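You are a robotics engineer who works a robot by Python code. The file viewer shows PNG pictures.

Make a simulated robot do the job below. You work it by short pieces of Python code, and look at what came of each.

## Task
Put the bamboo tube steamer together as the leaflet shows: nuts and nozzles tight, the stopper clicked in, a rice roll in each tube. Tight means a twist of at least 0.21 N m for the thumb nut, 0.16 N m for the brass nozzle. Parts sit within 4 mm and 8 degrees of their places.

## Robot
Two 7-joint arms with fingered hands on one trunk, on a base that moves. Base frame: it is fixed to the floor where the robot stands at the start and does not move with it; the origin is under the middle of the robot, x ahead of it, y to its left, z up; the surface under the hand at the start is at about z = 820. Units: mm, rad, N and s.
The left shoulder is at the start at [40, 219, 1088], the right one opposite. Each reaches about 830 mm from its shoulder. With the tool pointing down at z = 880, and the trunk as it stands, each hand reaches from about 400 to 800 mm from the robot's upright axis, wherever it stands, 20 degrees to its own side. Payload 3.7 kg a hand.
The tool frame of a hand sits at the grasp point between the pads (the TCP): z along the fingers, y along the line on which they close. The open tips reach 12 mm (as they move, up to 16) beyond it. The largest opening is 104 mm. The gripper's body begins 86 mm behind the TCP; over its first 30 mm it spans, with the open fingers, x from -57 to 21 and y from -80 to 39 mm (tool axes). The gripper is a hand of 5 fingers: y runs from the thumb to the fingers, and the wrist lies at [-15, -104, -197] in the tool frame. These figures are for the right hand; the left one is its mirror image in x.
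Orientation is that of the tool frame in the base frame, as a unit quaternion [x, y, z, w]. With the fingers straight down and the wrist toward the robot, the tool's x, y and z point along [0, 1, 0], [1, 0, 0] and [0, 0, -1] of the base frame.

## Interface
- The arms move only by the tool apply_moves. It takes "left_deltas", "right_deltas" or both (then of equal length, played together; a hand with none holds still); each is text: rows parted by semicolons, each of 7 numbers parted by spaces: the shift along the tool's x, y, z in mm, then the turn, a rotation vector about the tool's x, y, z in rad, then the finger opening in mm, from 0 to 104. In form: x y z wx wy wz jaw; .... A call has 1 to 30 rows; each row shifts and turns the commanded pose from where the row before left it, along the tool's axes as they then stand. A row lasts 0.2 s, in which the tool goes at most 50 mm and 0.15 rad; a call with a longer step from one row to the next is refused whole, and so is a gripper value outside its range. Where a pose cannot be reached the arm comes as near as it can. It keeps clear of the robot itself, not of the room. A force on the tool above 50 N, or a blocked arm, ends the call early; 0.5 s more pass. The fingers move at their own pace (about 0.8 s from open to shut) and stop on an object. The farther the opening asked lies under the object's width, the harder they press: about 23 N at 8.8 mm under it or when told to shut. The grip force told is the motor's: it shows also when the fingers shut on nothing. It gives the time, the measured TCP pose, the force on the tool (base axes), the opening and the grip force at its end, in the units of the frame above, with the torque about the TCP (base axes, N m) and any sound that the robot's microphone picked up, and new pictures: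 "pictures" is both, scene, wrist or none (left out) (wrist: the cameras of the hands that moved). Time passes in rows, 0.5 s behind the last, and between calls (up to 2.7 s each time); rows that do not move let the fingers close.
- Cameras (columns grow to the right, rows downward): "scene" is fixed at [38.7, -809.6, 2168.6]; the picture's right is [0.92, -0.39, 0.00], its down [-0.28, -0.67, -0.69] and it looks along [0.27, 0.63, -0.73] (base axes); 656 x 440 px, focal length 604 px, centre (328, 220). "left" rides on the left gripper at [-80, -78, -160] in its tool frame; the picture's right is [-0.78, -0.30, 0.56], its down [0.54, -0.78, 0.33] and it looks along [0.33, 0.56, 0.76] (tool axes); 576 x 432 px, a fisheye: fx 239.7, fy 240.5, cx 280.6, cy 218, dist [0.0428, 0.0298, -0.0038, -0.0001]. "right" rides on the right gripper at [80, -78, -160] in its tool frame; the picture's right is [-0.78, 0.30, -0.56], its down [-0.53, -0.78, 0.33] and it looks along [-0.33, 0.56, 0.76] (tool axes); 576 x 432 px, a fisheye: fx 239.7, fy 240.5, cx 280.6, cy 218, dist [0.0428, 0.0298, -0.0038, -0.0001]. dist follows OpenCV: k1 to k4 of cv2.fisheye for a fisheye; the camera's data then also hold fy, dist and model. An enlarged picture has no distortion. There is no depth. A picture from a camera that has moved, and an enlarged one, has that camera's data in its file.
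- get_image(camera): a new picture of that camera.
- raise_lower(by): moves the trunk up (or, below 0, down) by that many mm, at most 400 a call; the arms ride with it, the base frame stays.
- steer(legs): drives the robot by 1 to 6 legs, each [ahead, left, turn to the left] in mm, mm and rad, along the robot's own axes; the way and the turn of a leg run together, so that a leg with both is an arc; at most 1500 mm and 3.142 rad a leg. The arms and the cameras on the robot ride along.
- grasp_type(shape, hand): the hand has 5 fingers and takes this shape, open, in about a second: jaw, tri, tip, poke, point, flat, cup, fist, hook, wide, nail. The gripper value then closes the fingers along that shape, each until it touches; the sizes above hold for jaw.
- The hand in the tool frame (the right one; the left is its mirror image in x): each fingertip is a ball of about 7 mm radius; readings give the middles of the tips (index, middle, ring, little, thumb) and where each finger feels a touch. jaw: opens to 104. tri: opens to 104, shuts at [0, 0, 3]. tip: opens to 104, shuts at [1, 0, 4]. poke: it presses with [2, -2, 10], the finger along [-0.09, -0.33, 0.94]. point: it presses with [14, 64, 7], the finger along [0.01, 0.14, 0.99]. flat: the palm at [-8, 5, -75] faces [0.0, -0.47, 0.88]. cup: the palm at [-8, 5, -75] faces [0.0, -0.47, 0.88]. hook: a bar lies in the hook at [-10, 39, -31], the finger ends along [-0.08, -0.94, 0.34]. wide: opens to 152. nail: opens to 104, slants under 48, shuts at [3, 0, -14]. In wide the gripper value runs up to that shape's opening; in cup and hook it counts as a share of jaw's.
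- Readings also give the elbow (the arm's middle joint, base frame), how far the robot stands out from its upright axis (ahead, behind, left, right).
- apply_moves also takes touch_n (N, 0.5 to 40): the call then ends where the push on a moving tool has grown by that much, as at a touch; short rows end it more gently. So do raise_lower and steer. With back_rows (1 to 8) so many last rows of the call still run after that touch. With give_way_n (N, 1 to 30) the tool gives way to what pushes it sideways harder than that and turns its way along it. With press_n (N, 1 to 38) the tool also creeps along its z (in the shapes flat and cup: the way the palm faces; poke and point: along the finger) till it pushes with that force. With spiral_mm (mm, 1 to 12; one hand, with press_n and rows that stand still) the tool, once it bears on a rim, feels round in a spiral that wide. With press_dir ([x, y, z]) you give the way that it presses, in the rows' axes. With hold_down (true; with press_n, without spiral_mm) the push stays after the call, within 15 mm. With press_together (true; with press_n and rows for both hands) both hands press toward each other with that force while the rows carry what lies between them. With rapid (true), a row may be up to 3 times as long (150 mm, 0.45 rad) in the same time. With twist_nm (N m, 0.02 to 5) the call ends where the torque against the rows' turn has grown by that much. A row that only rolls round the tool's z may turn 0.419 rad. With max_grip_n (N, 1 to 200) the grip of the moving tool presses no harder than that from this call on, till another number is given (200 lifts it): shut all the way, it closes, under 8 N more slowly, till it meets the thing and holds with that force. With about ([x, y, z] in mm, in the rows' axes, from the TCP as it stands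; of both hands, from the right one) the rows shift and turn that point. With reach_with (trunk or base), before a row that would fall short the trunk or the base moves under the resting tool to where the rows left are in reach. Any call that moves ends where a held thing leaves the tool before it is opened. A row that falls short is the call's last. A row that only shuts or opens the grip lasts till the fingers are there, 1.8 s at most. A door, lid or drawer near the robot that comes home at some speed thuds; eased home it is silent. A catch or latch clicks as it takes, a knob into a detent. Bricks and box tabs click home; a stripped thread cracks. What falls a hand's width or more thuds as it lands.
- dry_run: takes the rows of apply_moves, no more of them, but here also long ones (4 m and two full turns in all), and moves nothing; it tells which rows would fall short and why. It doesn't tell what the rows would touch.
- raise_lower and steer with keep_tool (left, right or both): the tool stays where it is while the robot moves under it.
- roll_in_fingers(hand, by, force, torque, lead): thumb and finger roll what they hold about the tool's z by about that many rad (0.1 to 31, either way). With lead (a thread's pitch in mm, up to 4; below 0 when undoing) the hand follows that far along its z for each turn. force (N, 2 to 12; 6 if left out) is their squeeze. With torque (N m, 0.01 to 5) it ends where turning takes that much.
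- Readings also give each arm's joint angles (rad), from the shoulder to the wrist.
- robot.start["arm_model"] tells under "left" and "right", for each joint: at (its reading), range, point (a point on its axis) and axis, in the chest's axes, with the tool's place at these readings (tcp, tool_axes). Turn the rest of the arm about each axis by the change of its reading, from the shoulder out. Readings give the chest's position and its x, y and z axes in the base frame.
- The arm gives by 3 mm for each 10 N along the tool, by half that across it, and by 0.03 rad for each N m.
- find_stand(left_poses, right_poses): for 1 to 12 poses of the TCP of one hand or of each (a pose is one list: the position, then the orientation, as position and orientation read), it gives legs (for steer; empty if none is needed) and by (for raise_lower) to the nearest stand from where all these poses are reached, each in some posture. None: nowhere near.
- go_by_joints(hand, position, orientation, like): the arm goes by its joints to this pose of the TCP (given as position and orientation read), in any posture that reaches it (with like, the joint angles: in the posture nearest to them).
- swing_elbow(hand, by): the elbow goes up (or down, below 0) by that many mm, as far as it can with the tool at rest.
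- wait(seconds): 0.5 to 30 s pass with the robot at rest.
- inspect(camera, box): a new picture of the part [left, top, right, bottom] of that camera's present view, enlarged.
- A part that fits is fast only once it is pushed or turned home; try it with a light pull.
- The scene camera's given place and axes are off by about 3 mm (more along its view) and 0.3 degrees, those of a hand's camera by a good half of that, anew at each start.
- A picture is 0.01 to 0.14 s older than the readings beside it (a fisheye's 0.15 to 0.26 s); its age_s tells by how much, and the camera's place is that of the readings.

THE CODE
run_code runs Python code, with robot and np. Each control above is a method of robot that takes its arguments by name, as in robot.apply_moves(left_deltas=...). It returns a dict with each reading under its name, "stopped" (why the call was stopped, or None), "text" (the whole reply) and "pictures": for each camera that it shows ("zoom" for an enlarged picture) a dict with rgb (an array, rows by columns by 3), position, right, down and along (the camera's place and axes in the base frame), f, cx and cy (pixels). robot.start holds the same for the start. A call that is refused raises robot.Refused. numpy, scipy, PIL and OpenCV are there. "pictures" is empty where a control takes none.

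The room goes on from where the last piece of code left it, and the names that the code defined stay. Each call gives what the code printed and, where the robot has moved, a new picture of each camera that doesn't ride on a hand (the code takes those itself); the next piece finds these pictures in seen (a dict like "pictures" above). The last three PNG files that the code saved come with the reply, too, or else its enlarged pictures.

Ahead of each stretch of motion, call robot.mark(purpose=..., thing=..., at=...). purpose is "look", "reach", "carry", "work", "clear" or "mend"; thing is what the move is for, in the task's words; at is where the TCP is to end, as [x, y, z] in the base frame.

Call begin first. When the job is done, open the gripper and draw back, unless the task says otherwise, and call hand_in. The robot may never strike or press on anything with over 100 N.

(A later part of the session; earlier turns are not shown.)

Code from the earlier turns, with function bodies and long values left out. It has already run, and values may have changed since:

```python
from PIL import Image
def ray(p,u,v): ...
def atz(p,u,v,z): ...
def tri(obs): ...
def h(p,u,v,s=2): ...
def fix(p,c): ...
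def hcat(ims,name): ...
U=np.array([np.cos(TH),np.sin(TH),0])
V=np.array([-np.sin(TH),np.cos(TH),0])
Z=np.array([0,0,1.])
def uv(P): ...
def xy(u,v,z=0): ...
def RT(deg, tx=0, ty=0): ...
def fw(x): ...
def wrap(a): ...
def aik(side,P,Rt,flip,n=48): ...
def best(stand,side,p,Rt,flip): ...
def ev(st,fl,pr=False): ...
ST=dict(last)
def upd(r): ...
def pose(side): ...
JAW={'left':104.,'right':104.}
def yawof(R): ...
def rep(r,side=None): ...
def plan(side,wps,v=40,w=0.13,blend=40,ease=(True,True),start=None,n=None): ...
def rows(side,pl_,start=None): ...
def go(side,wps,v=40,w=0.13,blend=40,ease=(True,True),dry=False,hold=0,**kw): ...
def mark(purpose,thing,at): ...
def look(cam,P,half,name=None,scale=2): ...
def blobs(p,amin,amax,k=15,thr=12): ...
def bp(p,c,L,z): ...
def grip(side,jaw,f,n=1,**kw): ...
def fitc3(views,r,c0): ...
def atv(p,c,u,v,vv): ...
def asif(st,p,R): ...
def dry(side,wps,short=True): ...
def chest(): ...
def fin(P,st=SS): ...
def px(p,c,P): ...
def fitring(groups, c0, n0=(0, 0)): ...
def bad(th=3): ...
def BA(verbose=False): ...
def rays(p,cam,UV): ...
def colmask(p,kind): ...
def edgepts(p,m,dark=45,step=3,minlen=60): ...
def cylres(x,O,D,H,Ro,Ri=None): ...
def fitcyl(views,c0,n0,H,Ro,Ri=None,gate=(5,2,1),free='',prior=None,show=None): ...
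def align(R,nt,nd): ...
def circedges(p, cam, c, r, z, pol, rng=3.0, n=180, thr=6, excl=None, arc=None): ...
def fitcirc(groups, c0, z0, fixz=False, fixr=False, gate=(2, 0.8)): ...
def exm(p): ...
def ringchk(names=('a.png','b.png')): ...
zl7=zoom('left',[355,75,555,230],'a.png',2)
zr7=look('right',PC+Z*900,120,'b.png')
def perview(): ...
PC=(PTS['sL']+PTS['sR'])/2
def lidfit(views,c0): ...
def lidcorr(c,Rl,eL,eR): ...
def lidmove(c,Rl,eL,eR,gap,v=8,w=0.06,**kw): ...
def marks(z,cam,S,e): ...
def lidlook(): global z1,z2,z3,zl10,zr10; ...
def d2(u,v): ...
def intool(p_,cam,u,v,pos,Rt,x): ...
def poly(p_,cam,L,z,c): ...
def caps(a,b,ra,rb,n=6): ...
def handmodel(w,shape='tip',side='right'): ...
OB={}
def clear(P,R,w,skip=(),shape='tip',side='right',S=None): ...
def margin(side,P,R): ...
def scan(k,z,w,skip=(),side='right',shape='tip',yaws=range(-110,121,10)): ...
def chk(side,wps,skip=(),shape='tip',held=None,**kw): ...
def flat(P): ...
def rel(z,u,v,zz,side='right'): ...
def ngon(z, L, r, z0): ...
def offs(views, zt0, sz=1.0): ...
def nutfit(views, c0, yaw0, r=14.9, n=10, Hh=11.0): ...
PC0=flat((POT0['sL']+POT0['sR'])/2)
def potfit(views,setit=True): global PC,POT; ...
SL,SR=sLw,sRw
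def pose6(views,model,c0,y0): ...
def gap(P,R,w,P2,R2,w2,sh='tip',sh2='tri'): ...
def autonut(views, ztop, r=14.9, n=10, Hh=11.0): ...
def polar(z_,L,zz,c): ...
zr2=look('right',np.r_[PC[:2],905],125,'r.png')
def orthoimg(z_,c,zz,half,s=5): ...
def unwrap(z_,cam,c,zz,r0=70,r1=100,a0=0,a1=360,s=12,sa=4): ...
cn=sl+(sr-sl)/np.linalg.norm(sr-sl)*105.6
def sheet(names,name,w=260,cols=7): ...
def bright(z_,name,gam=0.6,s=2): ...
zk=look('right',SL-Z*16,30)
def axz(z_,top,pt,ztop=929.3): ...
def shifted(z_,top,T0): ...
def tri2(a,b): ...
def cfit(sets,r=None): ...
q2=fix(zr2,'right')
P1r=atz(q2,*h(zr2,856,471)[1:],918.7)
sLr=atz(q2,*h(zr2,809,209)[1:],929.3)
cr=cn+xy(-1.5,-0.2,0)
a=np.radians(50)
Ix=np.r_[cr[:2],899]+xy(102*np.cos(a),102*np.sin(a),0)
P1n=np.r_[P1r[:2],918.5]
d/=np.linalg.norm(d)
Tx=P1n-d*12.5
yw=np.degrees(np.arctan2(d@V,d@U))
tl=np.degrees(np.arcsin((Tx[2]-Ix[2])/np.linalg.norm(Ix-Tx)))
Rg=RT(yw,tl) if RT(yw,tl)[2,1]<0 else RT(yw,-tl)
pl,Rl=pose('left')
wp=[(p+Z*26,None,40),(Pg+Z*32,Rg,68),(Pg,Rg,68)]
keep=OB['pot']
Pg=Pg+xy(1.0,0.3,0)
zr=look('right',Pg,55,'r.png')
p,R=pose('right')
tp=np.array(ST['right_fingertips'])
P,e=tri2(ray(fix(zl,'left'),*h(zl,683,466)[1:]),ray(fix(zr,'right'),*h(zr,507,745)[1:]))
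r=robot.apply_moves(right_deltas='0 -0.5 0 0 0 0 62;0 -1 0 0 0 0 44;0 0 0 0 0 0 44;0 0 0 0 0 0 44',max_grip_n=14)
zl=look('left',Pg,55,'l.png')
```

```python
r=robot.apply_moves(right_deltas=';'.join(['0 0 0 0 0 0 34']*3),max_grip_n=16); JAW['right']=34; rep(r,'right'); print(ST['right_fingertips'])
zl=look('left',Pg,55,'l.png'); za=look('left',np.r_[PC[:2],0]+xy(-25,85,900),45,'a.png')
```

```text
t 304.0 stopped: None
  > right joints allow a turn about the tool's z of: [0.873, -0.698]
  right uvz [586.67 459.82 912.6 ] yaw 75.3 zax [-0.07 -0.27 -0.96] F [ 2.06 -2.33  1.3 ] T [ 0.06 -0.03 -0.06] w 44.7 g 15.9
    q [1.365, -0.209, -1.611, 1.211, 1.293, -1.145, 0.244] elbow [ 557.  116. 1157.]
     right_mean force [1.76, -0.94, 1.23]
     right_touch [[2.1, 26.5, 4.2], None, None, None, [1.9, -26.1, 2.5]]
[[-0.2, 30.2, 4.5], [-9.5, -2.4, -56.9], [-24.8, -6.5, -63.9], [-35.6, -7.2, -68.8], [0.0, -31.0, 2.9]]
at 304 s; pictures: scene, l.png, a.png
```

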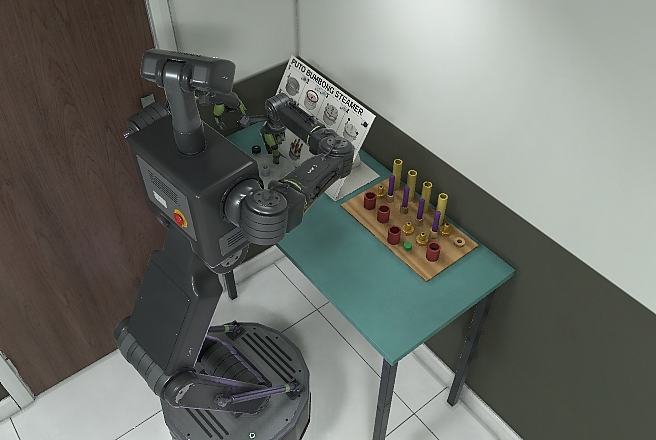

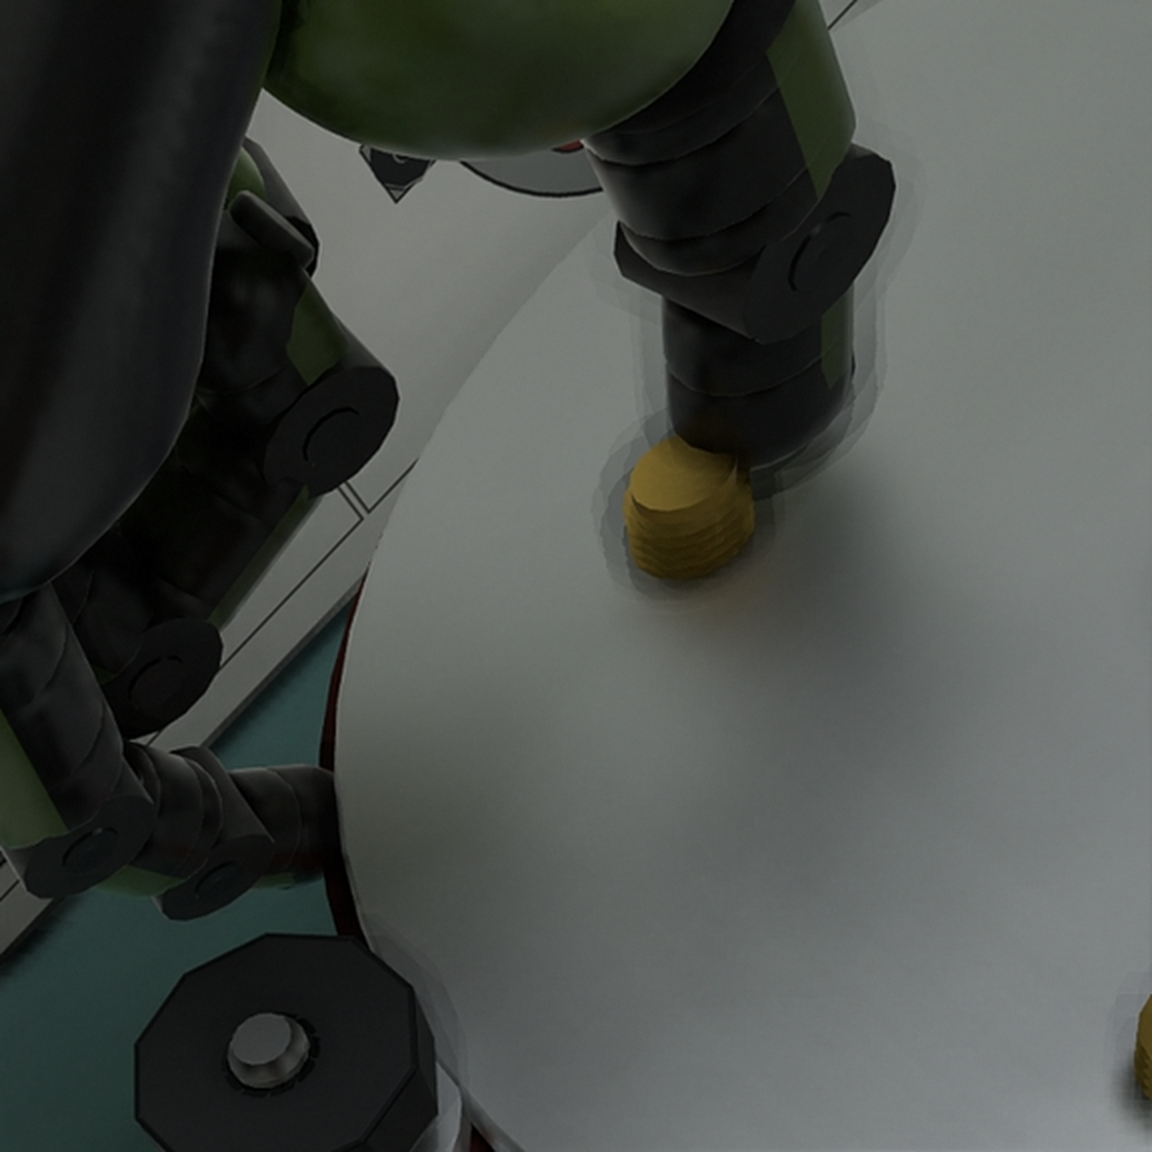

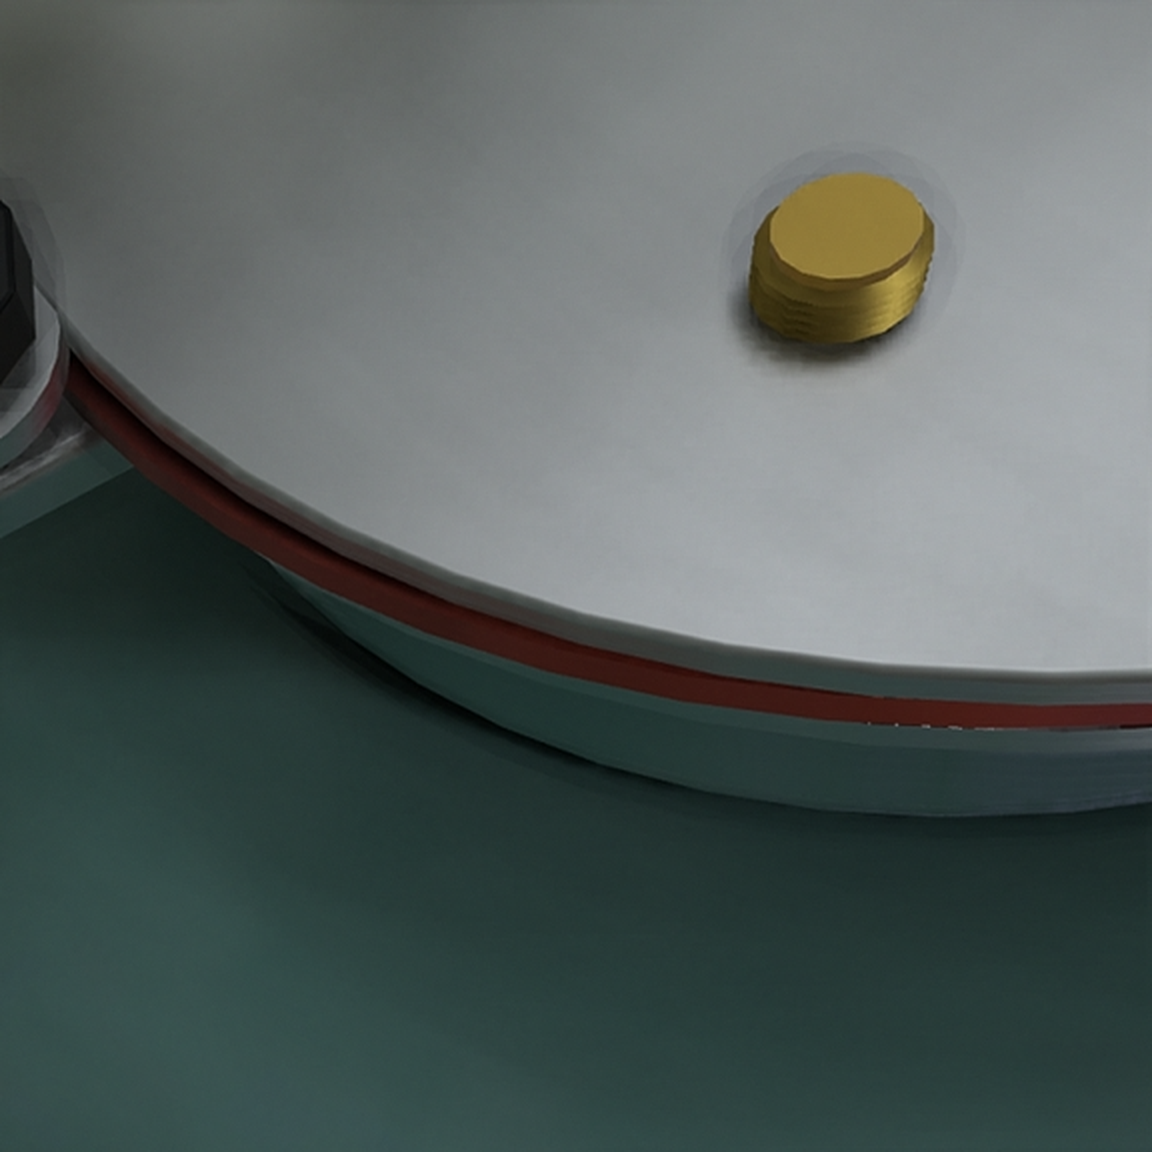

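```python
def gask(show=True):
    a=look('left',np.r_[PC[:2],0]+xy(-25,85,900),45); b=look('left',np.r_[PC[:2],0]+xy(70,55,900),45); m=look('left',SL,14)
    return a,b,m
def gshow(sets,name='g.png'):
    rows_=[]
    for a,b,cc in sets: rows_.append(np.hstack([unwrap(b,'left',cc,902,87,99,25,65,20,10),unwrap(a,'left',cc,902,87,99,80,140,20,10)]))
    Image.fromarray(np.vstack(rows_)).save(name)
G0=gask()
p,R=pose('right'); dz=R.T@(-Z*1.2)
r=robot.apply_moves(right_deltas=';'.join(['%.2f %.2f %.2f 0 0 0 25'%tuple(dz)]+['0 0 0 0 0 0 25']*2),max_grip_n=23); JAW['right']=25
r=robot.wait(seconds=4); rep(r,'right'); print(ST['right_fingertips'])
G1=gask(); zl=look('left',Pg,55,'l.png')
gshow([(G0[0],G0[1],cn),(G1[0],G1[1],cn)]); hcat([G0[2]['rgb'],G1[2]['rgb']],'m.png')
```

```text
t 309.1 stopped: None
  right uvz [584.88 460.1  913.1 ] yaw 75.6 zax [-0.07 -0.27 -0.96] F [ 0.61 -0.06  1.1 ] T [-0.04  0.05 -0.02] w 24.3 g 0.0
    q [1.365, -0.213, -1.611, 1.21, 1.295, -1.147, 0.243] elbow [ 557.  121. 1158.]
     right_mean force [0.17, -0.69, 2.49]
     right_touch [None, None, None, None, [2.9, -23.4, 11.7]]
[[-0.2, 18.8, 3.1], [-8.2, -3.7, -47.0], [-25.1, -7.5, -55.3], [-35.1, -7.5, -61.9], [0.4, -20.7, 3.2]]
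at 309 s; pictures: scene, l.png, g.png, m.png
```

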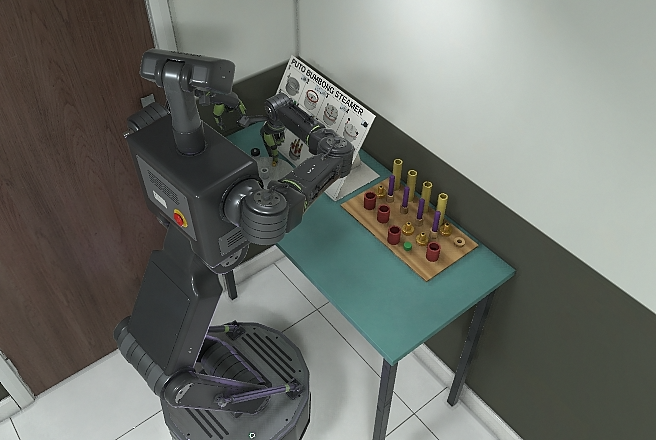

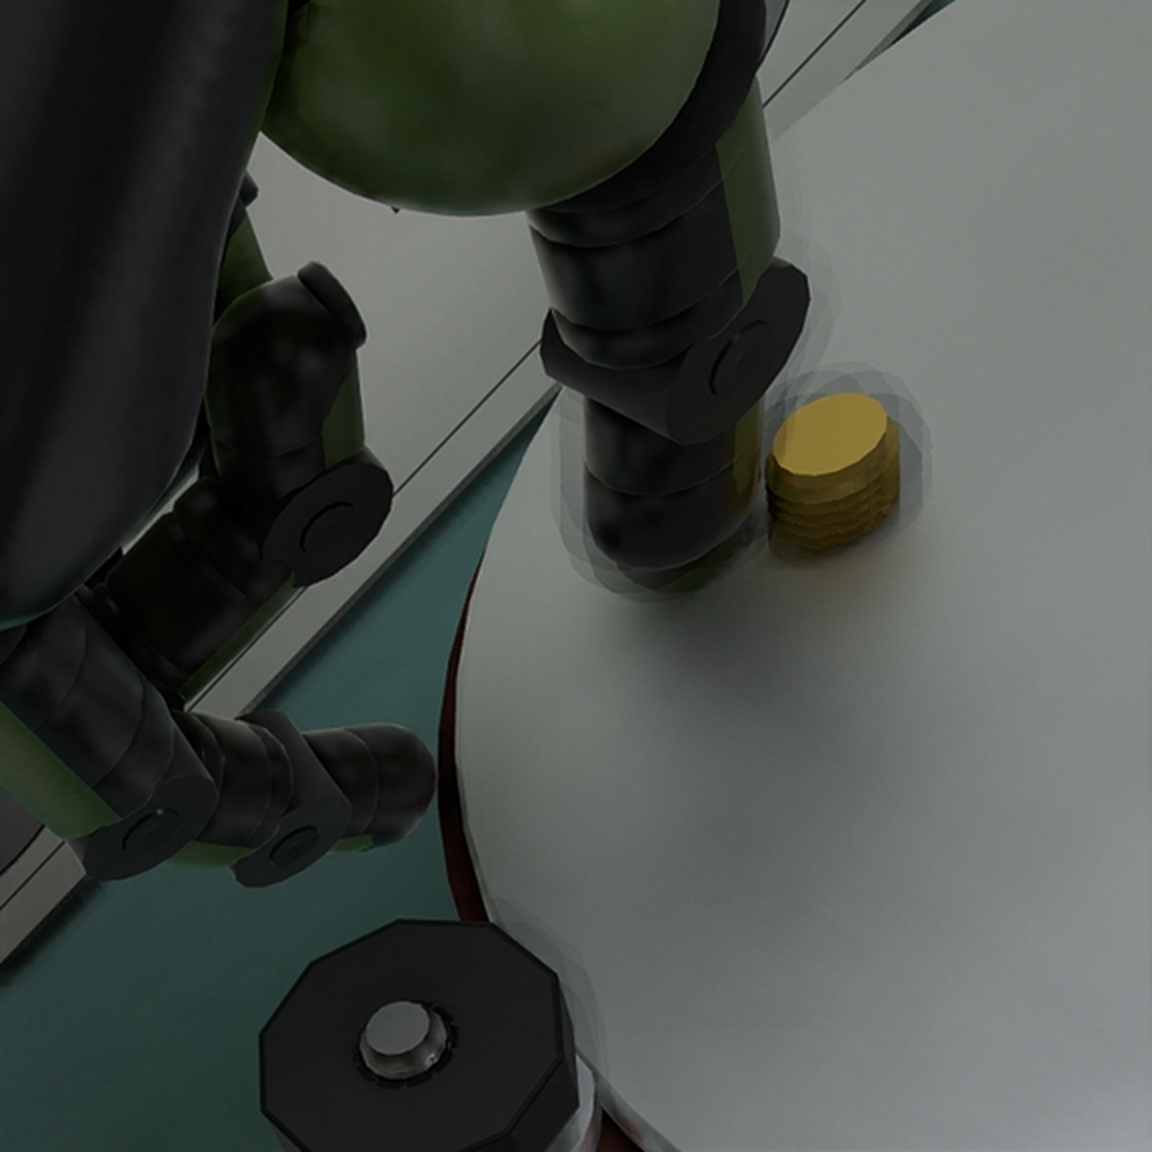

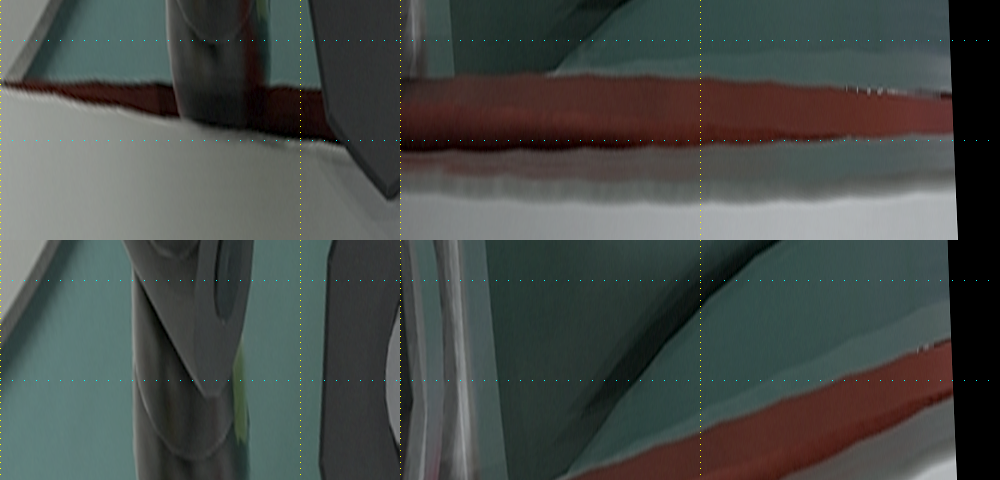

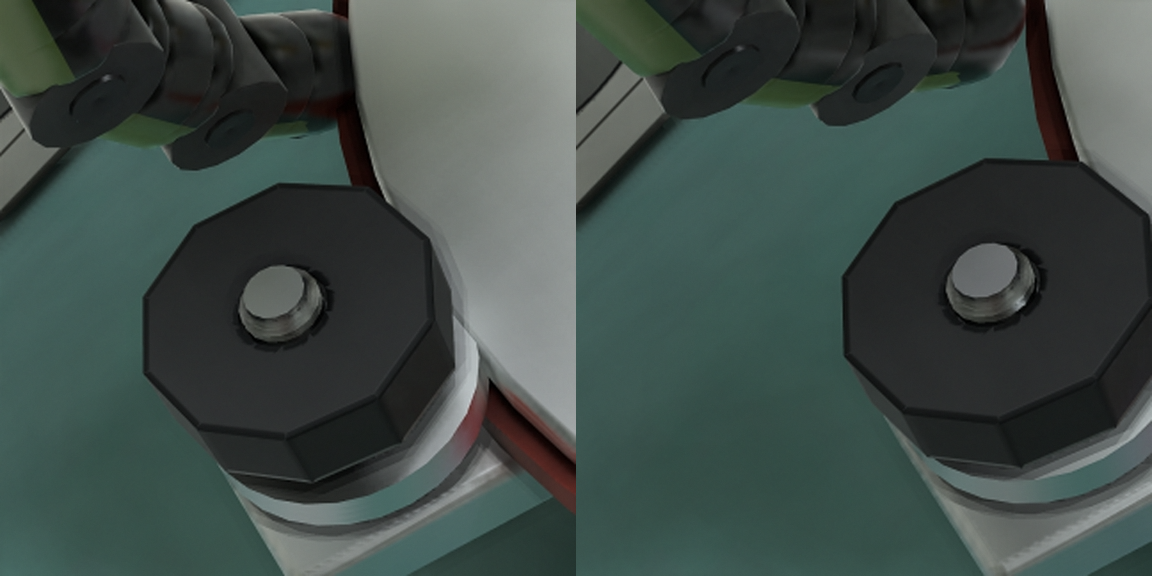

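```python
C0=xy(545.3,401.8,0)
for p_,c_ in [(zl7,'left'),(zr7,'right')]:
    print(c_,uv(fix(p_,c_)['position']))
    g_=[(p_,c_,circedges(p_,c_,C0,74.6,899.5,1,excl=exm(p_),thr=4),74.6,0)]
    fitcirc(g_,C0,899.5,fixr=True)
    fitcyl([(p_,c_,edgepts(p_,colmask(p_,'red')))],C0+Z*904,Z,7,91.6,82)
print('both'); fitcyl([(p_,c_,edgepts(p_,colmask(p_,'red'))) for p_,c_ in [(zl7,'left'),(zr7,'right')]],C0+Z*904,Z,7,91.6,82)
fitcirc([(p_,c_,circedges(p_,c_,C0,74.6,899.5,1,excl=exm(p_),thr=4),74.6,0) for p_,c_ in [(zl7,'left'),(zr7,'right')]],C0,899.5,fixr=True)
```

```text
left [ 438.48  562.28 1128.76]
  circ [545.86 401.92 899.43] r [np.float64(74.6)] inl 113 / 113 rms 0.21
  fit [547.69 401.13 903.66] n [-0. -0.  1.] H,R [ 7.  91.6 82. ] inl 368 / 800 rms 0.38
right [ 385.23  330.14 1134.2 ]
  circ [546.29 402.81 898.7 ] r [np.float64(74.6)] inl 130 / 130 rms 0.21
  fit [548.   401.06 903.32] n [-0.  0.  1.] H,R [ 7.  91.6 82. ] inl 473 / 550 rms 0.35
both
  fit [547.93 401.03 903.3 ] n [-0.  0.  1.] H,R [ 7.  91.6 82. ] inl 837 / 1350 rms 0.37
  circ [545.65 402.25 899.65] r [np.float64(74.6)] inl 241 / 243 rms 0.29
at 309 s; pictures: none, as the robot has not moved
```

```python
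zl2=look('left',np.r_[PC[:2],905],125,'l.png'); zr2=look('right',np.r_[PC[:2],905],125,'r.png')
print(uv(atz(fix(G1[2],'left'),407,270,929.3)))
```

```text
[550.8  506.84 929.3 ]
at 309 s; pictures: l.png, r.png
```

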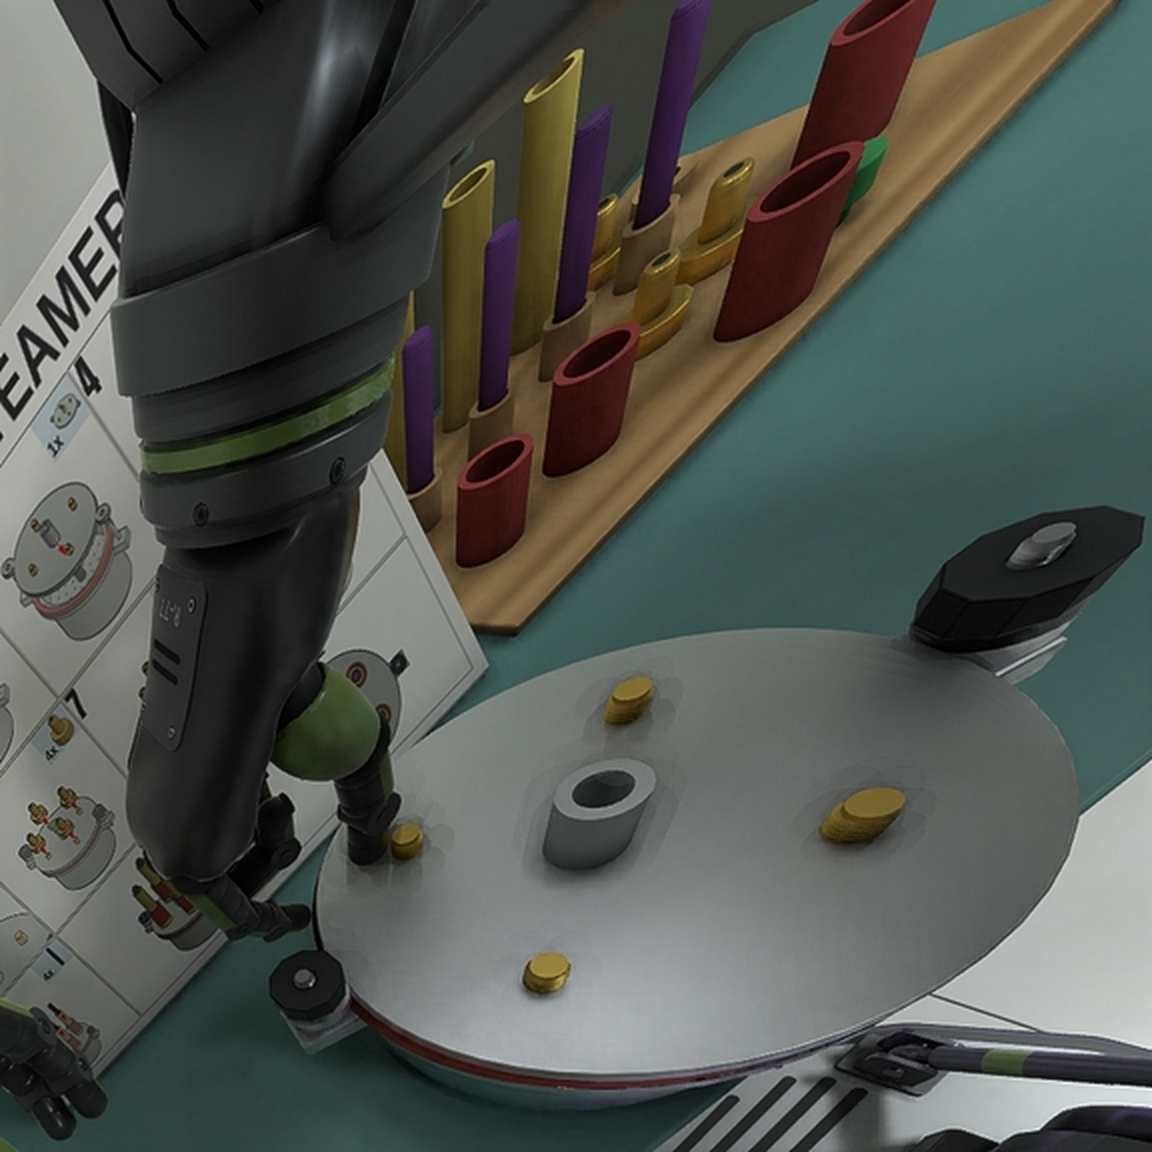

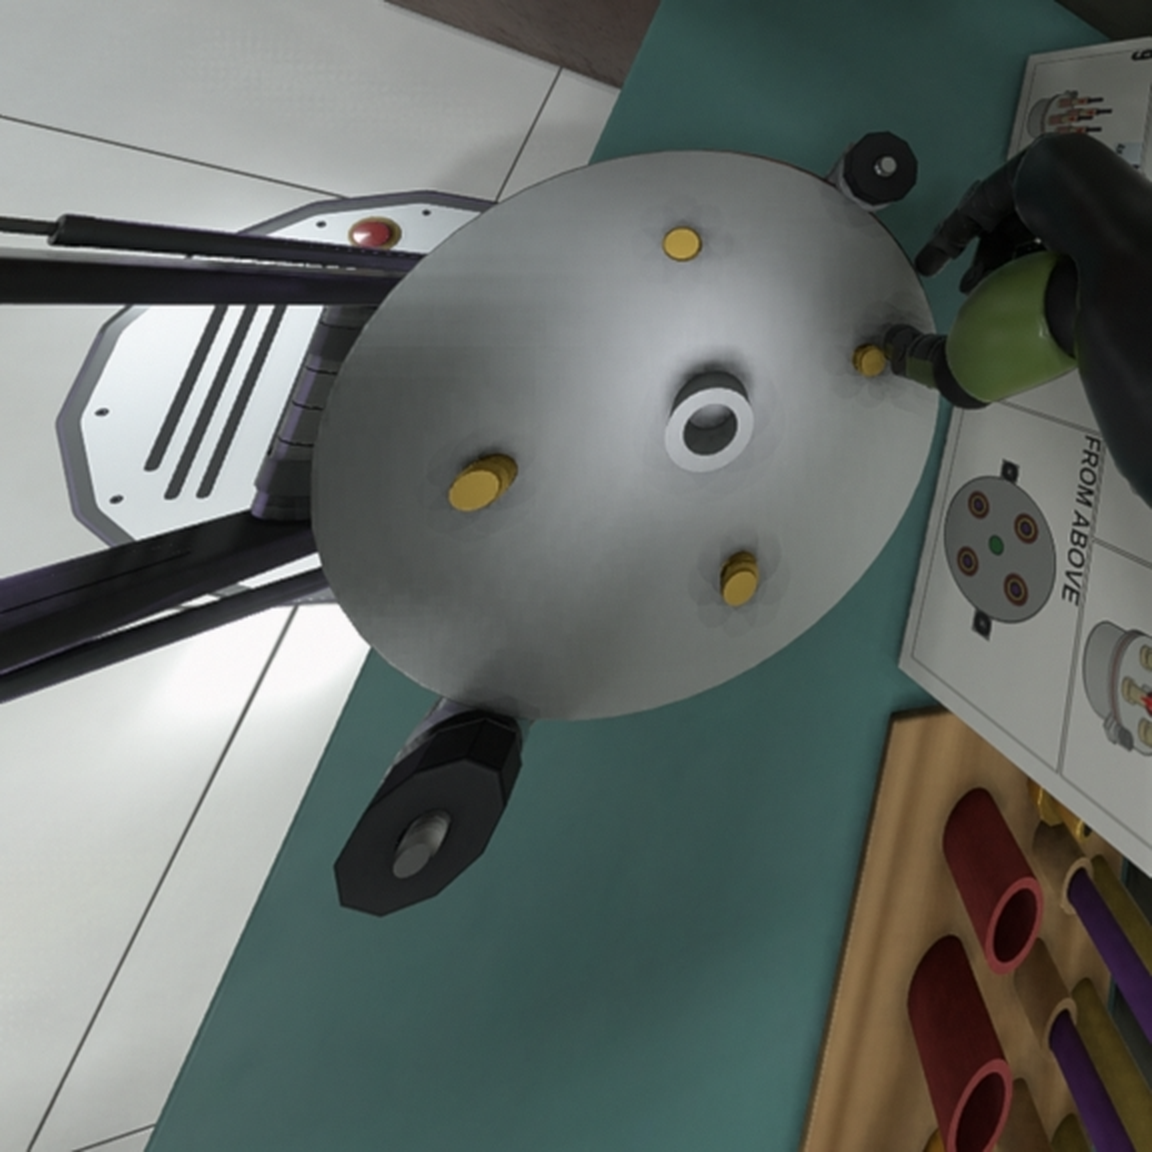

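```python
potfit([(zl2,'left',{'P1':(407,836),'P2':(632,689),'P3':(875,802),'P4':(548,966),'NK':(605,787),'sL':(303,977),'sR':(1053,535)}),(zr2,'right',{'P1':(872,361),'P2':(737,586),'P3':(474,489),'P4':(682,244),'NK':(709,429),'sL':(887,165),'sR':(413,858)})])
SL=POT['sL'].copy(); SR=POT['sR'].copy(); print(uv(PC),uv(SL),uv(SR),'orig',uv(PC0))
p,R=pose('right'); tgt=xy(549.5,506.4,923.8)
wp=[(p+Z*36,None,28),(tgt+Z*34+xy(6,-8,0),RT(66),38),(tgt+Z*20,RT(66),38)]
JAW['right']=24
for q,S_,j in plan('right',wp,v=10,blend=18): print(uv(q).round(),round(j),clear(q,S_,j),round(gap(q,S_,j,pl,Rl,38)))
```

```text
pot shift [-28.21   3.69] turn -17.38 res [0.9 0.6 0.2 1.  0.1 0.9 0.7 0.6 1.3 0.4 0.6 0.9 1.1 0.7]
[517.43 405.39   0.  ] [549.78 506.16 929.26] [485.07 304.61 929.25] orig [545.64 401.7    0.  ]
[585. 460. 917.] 24 (np.float64(0.0986896893483502), 'pot') 70
[585. 460. 924.] 25 (np.float64(2.5540147857700335), 'pot') 70
[585. 460. 933.] 26 (np.float64(9.798635560005437), 'pot') 70
[583. 462. 942.] 27 (np.float64(17.93310599677494), 'pot') 69
[580. 467. 949.] 29 (np.float64(18.875349958620873), 'pot') 68
[575. 473. 952.] 31 (np.float64(15.19568704789506), 'pot') 64
[569. 480. 954.] 33 (np.float64(13.107326261116302), 'pot') 59
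[564. 487. 955.] 35 (np.float64(13.819477825410797), 'pot') 54
[558. 495. 955.] 37 (np.float64(15.520645519957004), 'pot') 49
[553. 501. 952.] 38 (np.float64(13.652179688022013), 'pot') 43
[551. 505. 947.] 38 (np.float64(9.633637038207603), 'pot') 41
[549. 506. 944.] 38 (np.float64(8.183681185549887), 'pot') 39
at 309 s; pictures: none, as the robot has not moved
```

```python
mark('reach','thumb nut',tgt)
r=go('right',wp,v=18,blend=18,ease=(True,False),max_grip_n=10)
p,R=pose('right')
r=go('right',[(tgt+Z*0.5,RT(66),37)],v=6,ease=(False,True),touch_n=2.5,hold=1)
zr=look('right',SL,45,'r.png'); zl=look('left',SL,45,'l.png')
```

```text
t 309.8 stopped: stopped in row 1 (right hand): the held thing left the tool; the commanded pose is now the measured one
  > right joints allow a turn about the tool's z of: [0.873, -0.698]
  > stopped in row 1 (right hand): the held thing left the tool; the commanded pose is now the measured one
  right uvz [585.1  460.14 913.5 ] yaw 75.6 zax [-0.07 -0.27 -0.96] F [ 0.5  -0.45  0.2 ] T [ 0.01 -0.04  0.02] w 24.0 g 0.1
    q [1.363, -0.213, -1.609, 1.21, 1.293, -1.148, 0.241] elbow [ 557.  121. 1158.]
t 310.8 stopped: stopped in row 2 (right hand): the force on the tool changed by as much as was asked; the commanded pose now lies on the row's line, as far along as the tool got
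  > right joints allow a turn about the tool's z of: [0.873, -0.698]
  > stopped in row 2 (right hand): the force on the tool changed by as much as was asked; the commanded pose now lies on the row's line, as far along as the tool got
  right uvz [585.1  463.15 914.7 ] yaw 74.8 zax [-0.07 -0.24 -0.97] F [ 3.05  1.65 -0.6 ] T [ 0.01 -0.03  0.07] w 38.3 g 0.2
    q [1.361, -0.199, -1.609, 1.239, 1.269, -1.129, 0.276] elbow [ 562.  114. 1158.]
     right_touch [None, None, None, None, [4.1, -29.8, 4.0]]
at 311 s; pictures: scene, r.png, l.png
```

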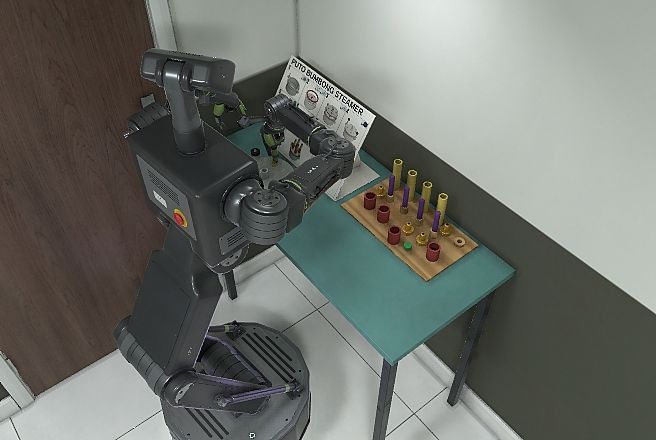

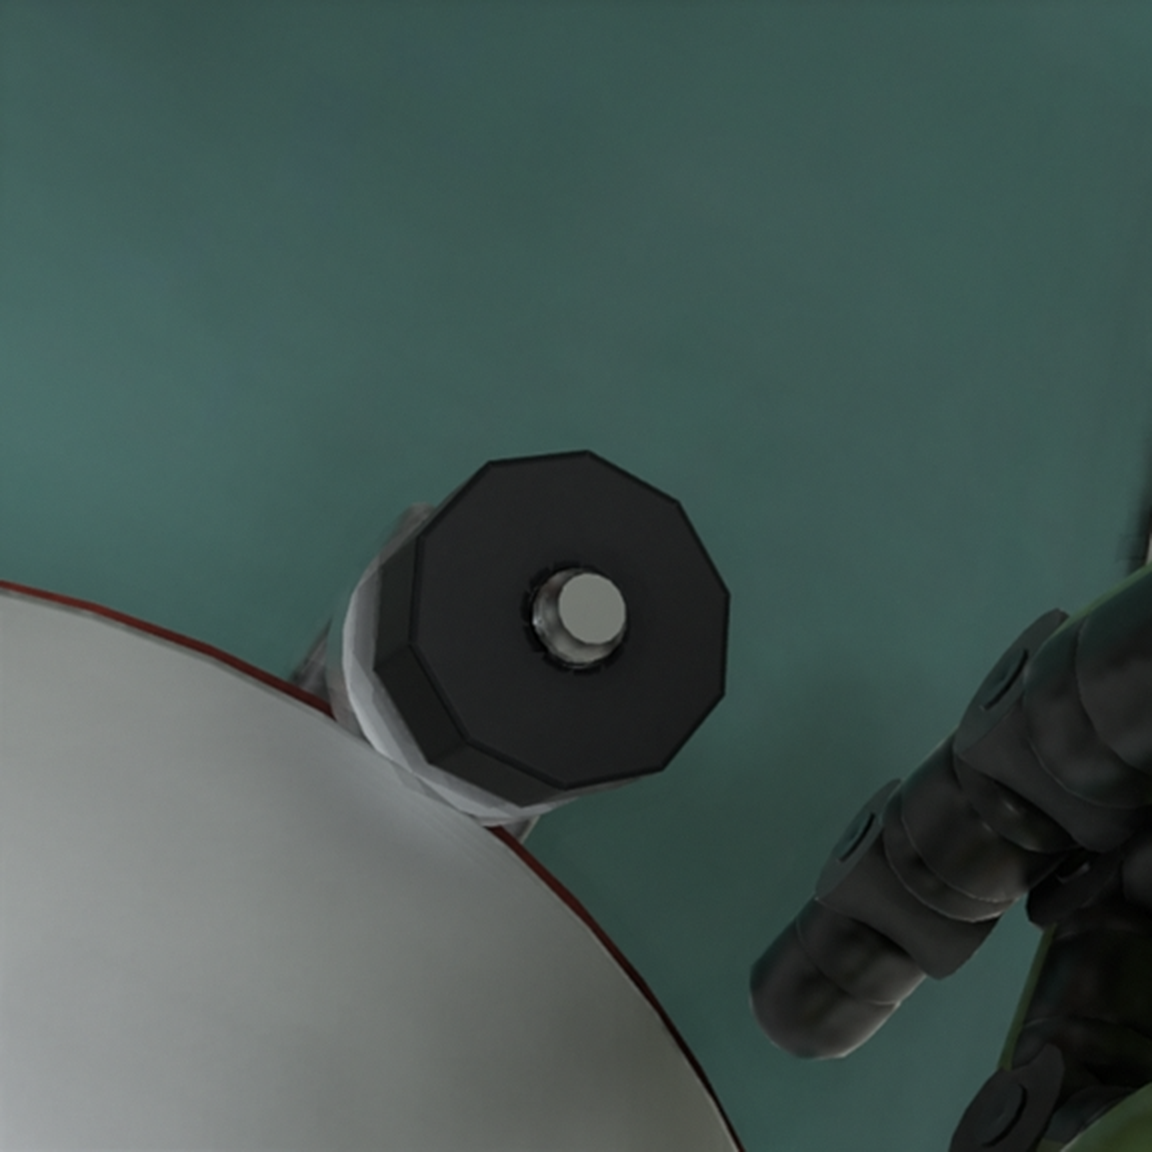

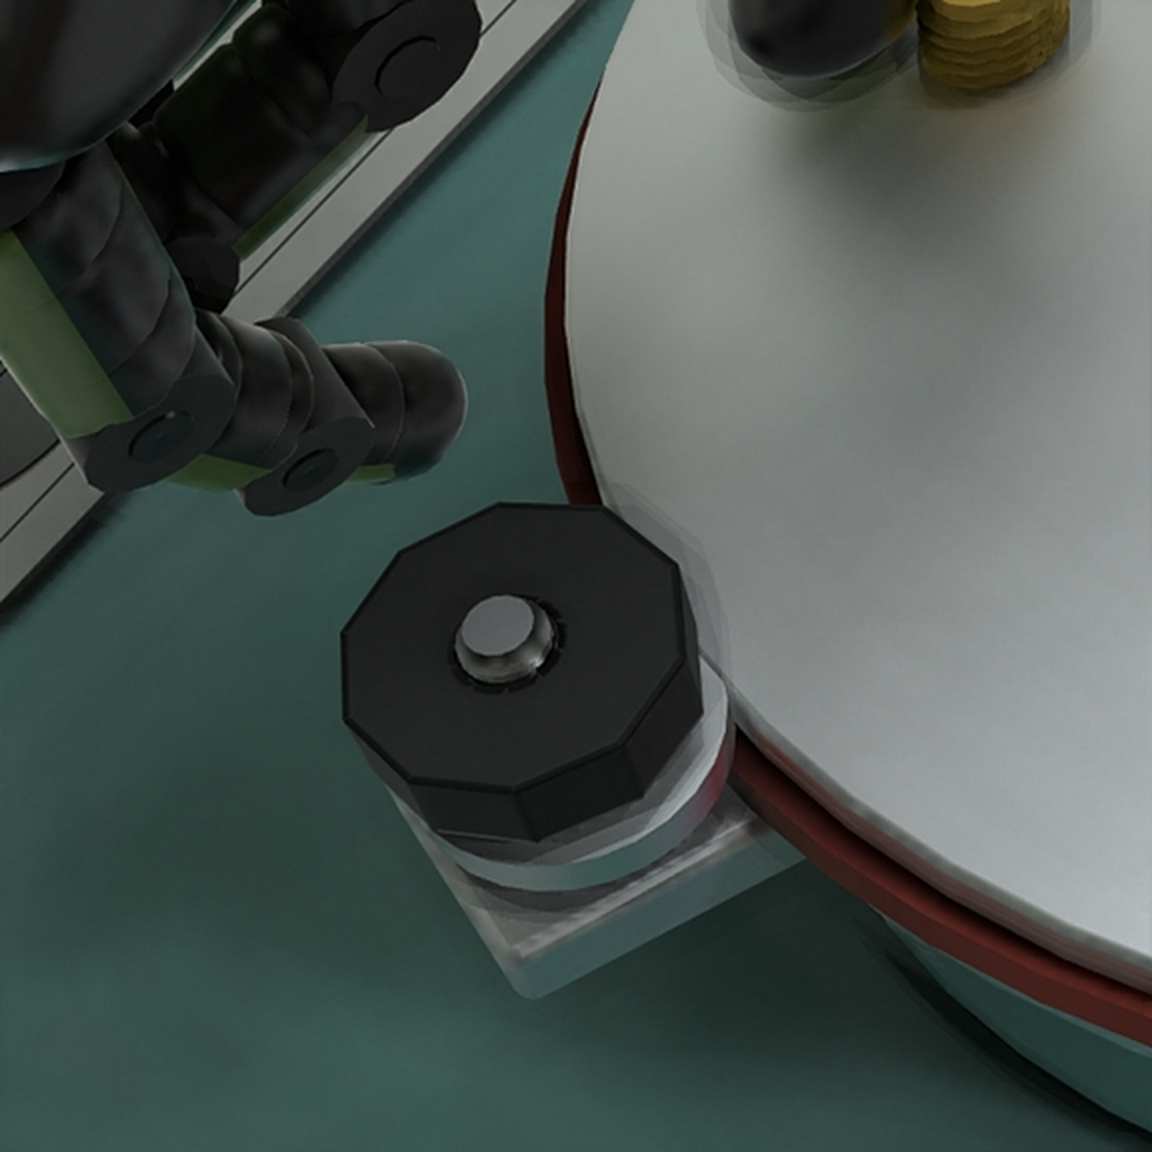

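```python
class Stop(Exception): pass
def ok(r):
    if r['stopped']: raise Stop(r['stopped'])
    return r
s_=atz(fix(zl,'left'),*h(zl,497,625)[1:],929.3); print(uv(s_),uv(atz(fix(zr,'right'),*h(zr,591,608)[1:],929.3)))
tgt=np.r_[s_[:2],924.3]+xy(-1.3,-0.5,0)
p,R=pose('right'); JAW['right']=38
wp=[(p+Z*36+xy(3,2,0),None,38),(tgt+Z*34+xy(6,-8,0),RT(66),38),(tgt+Z*20,RT(66),38)]
mark('reach','thumb nut',tgt)
r=ok(go('right',wp,v=18,blend=18,ease=(True,False)))
r=go('right',[(tgt,RT(66),37)],v=6,ease=(False,True),touch_n=2.5,hold=1)
zr=look('right',tgt,45,'r.png'); zl=look('left',tgt,45,'l.png')
```

```text
[550.78 506.63 929.3 ] [549.42 505.37 929.3 ]
t 312.6 stopped: None
  > right joints allow a turn about the tool's z of: [0.698, -1.222]
  right uvz [548.02 507.39 942.7 ] yaw 65.8 zax [ 0.  0. -1.] F [-0.08 -0.29 -0.1 ] T [ 0.01 -0.03 -0.01] w 37.8 g 0.2
    q [1.342, -0.183, -1.607, 1.485, 0.92, -1.045, 0.752] elbow [ 559.  111. 1149.]
t 313.9 stopped: None
  > right joints allow a turn about the tool's z of: [0.698, -1.222]
  right uvz [549.62 503.42 925.9 ] yaw 65.9 zax [ 0.    0.01 -1.  ] F [-0.16 -0.58 -0.4 ] T [ 0.   -0.02 -0.02] w 36.5 g 0.1
    q [1.279, -0.178, -1.606, 1.468, 0.869, -1.037, 0.726] elbow [ 555.  106. 1133.]
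at 314 s; pictures: scene, r.png, l.png
```

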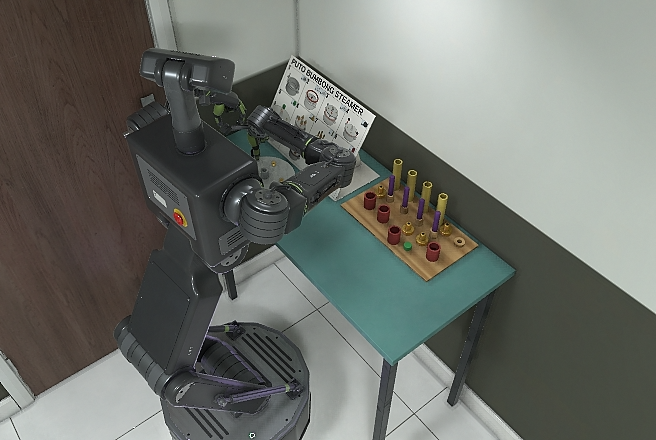

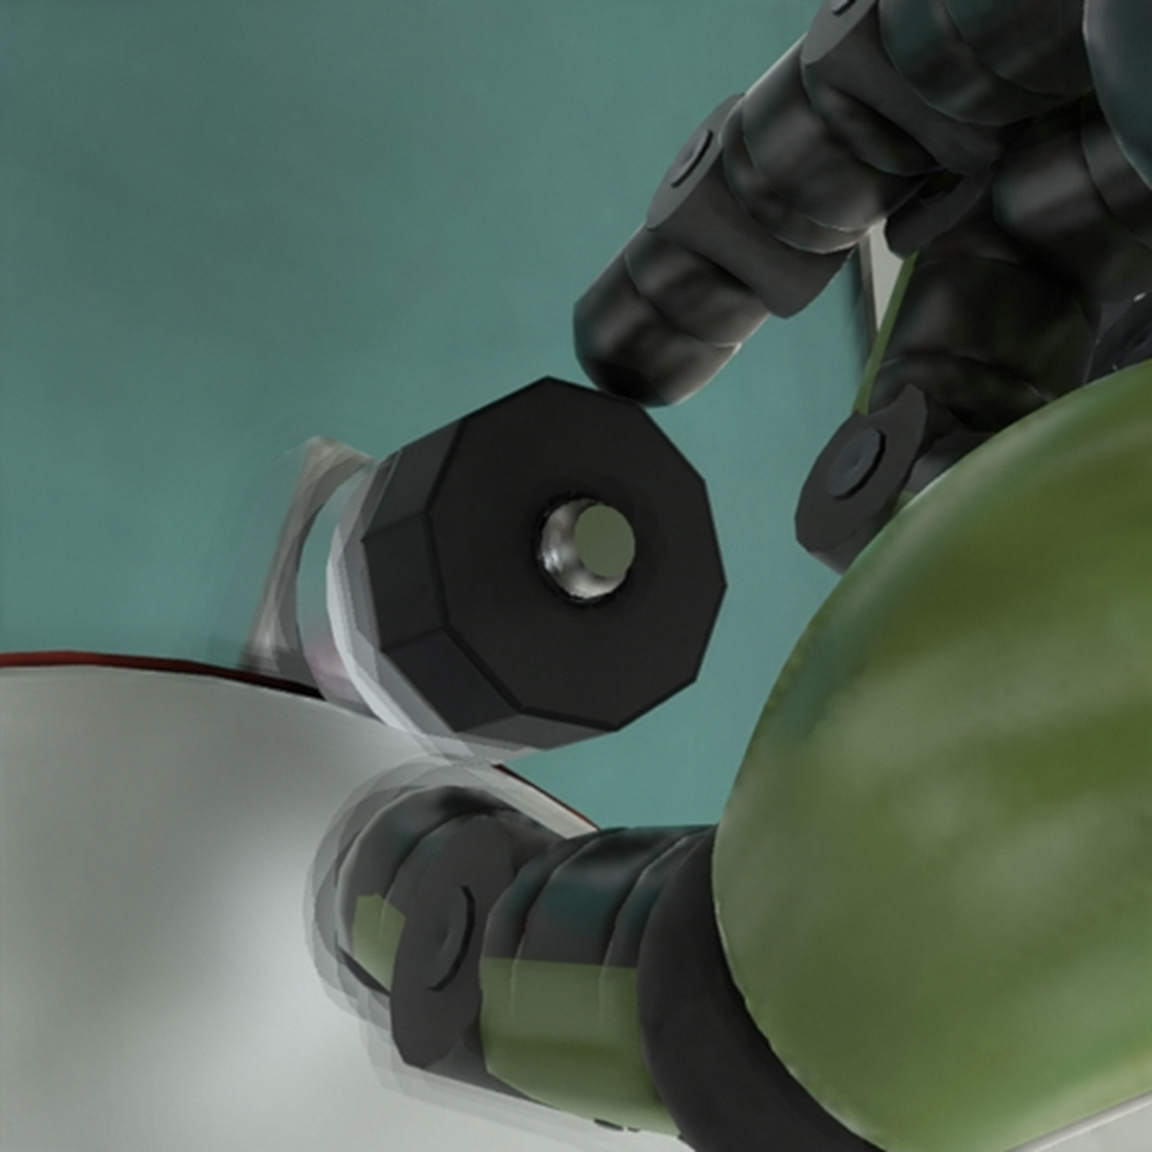

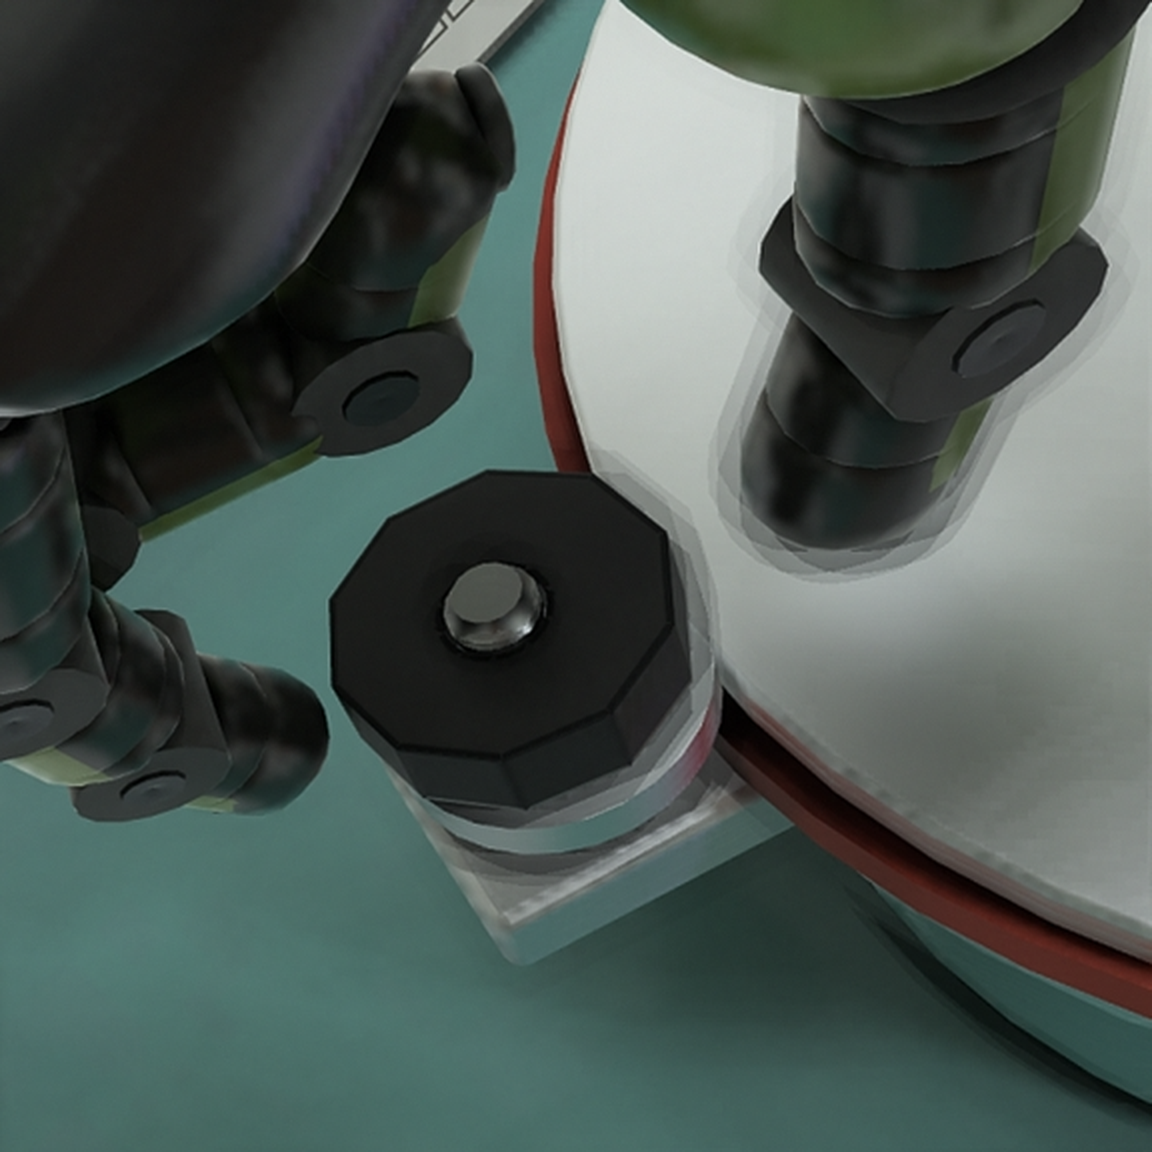

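```python
P_,t=rel(zr,604,540,929.3); p,R=pose('right'); print(R.T@(atz(fix(zl,'left'),*h(zl,483,593)[1:],929.3)-p))
mark('work','thumb nut',tgt)
r=ok(robot.apply_moves(right_deltas='%.2f %.2f 1.2 0 0 0 33'%(t[0]+0.3,t[1]))); JAW['right']=33; rep(r,'right')
r=robot.roll_in_fingers(hand='right',by=6.0,force=4,torque=0.05,lead=1.75); rep(r,'right'); print(ST['right_fingertips'])
zr=look('right',tgt,45,'r.png'); zl=look('left',tgt,45,'l.png')
```

```text
world [548.37 505.61 929.3 ] tool [ 2.05  1.51 -3.39]
[ 0.45  3.78 -3.38]
t 314.6 stopped: None
  > right joints allow a turn about the tool's z of: [0.698, -1.222]
  right uvz [547.82 507.44 923.8 ] yaw 65.9 zax [ 0.    0.01 -1.  ] F [-0.54  0.67  0.1 ] T [0.02 0.   0.01] w 34.0 g 5.5
    q [1.276, -0.187, -1.607, 1.463, 0.864, -1.038, 0.731] elbow [ 552.  110. 1132.]
     right_touch [[0.5, 15.4, 2.8], None, None, None, [0.8, -13.6, 2.1]]
t 335.1 stopped: None
  > fingers rolled: 5.986
  > strokes: 10
  right uvz [548.01 506.25 922.3 ] yaw 65.9 zax [ 0.    0.01 -1.  ] F [ 0.16 -0.56  0.1 ] T [0.   0.01 0.  ] w 33.0 g 0.1
    q [1.272, -0.185, -1.609, 1.461, 0.862, -1.035, 0.73] elbow [ 552.  111. 1128.]
[[9.8, 22.7, 3.5], [-9.0, -2.9, -42.7], [-24.9, -6.0, -50.4], [-36.6, -7.6, -58.0], [-10.0, -21.8, 3.3]]
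at 335 s; pictures: scene, r.png, l.png
```

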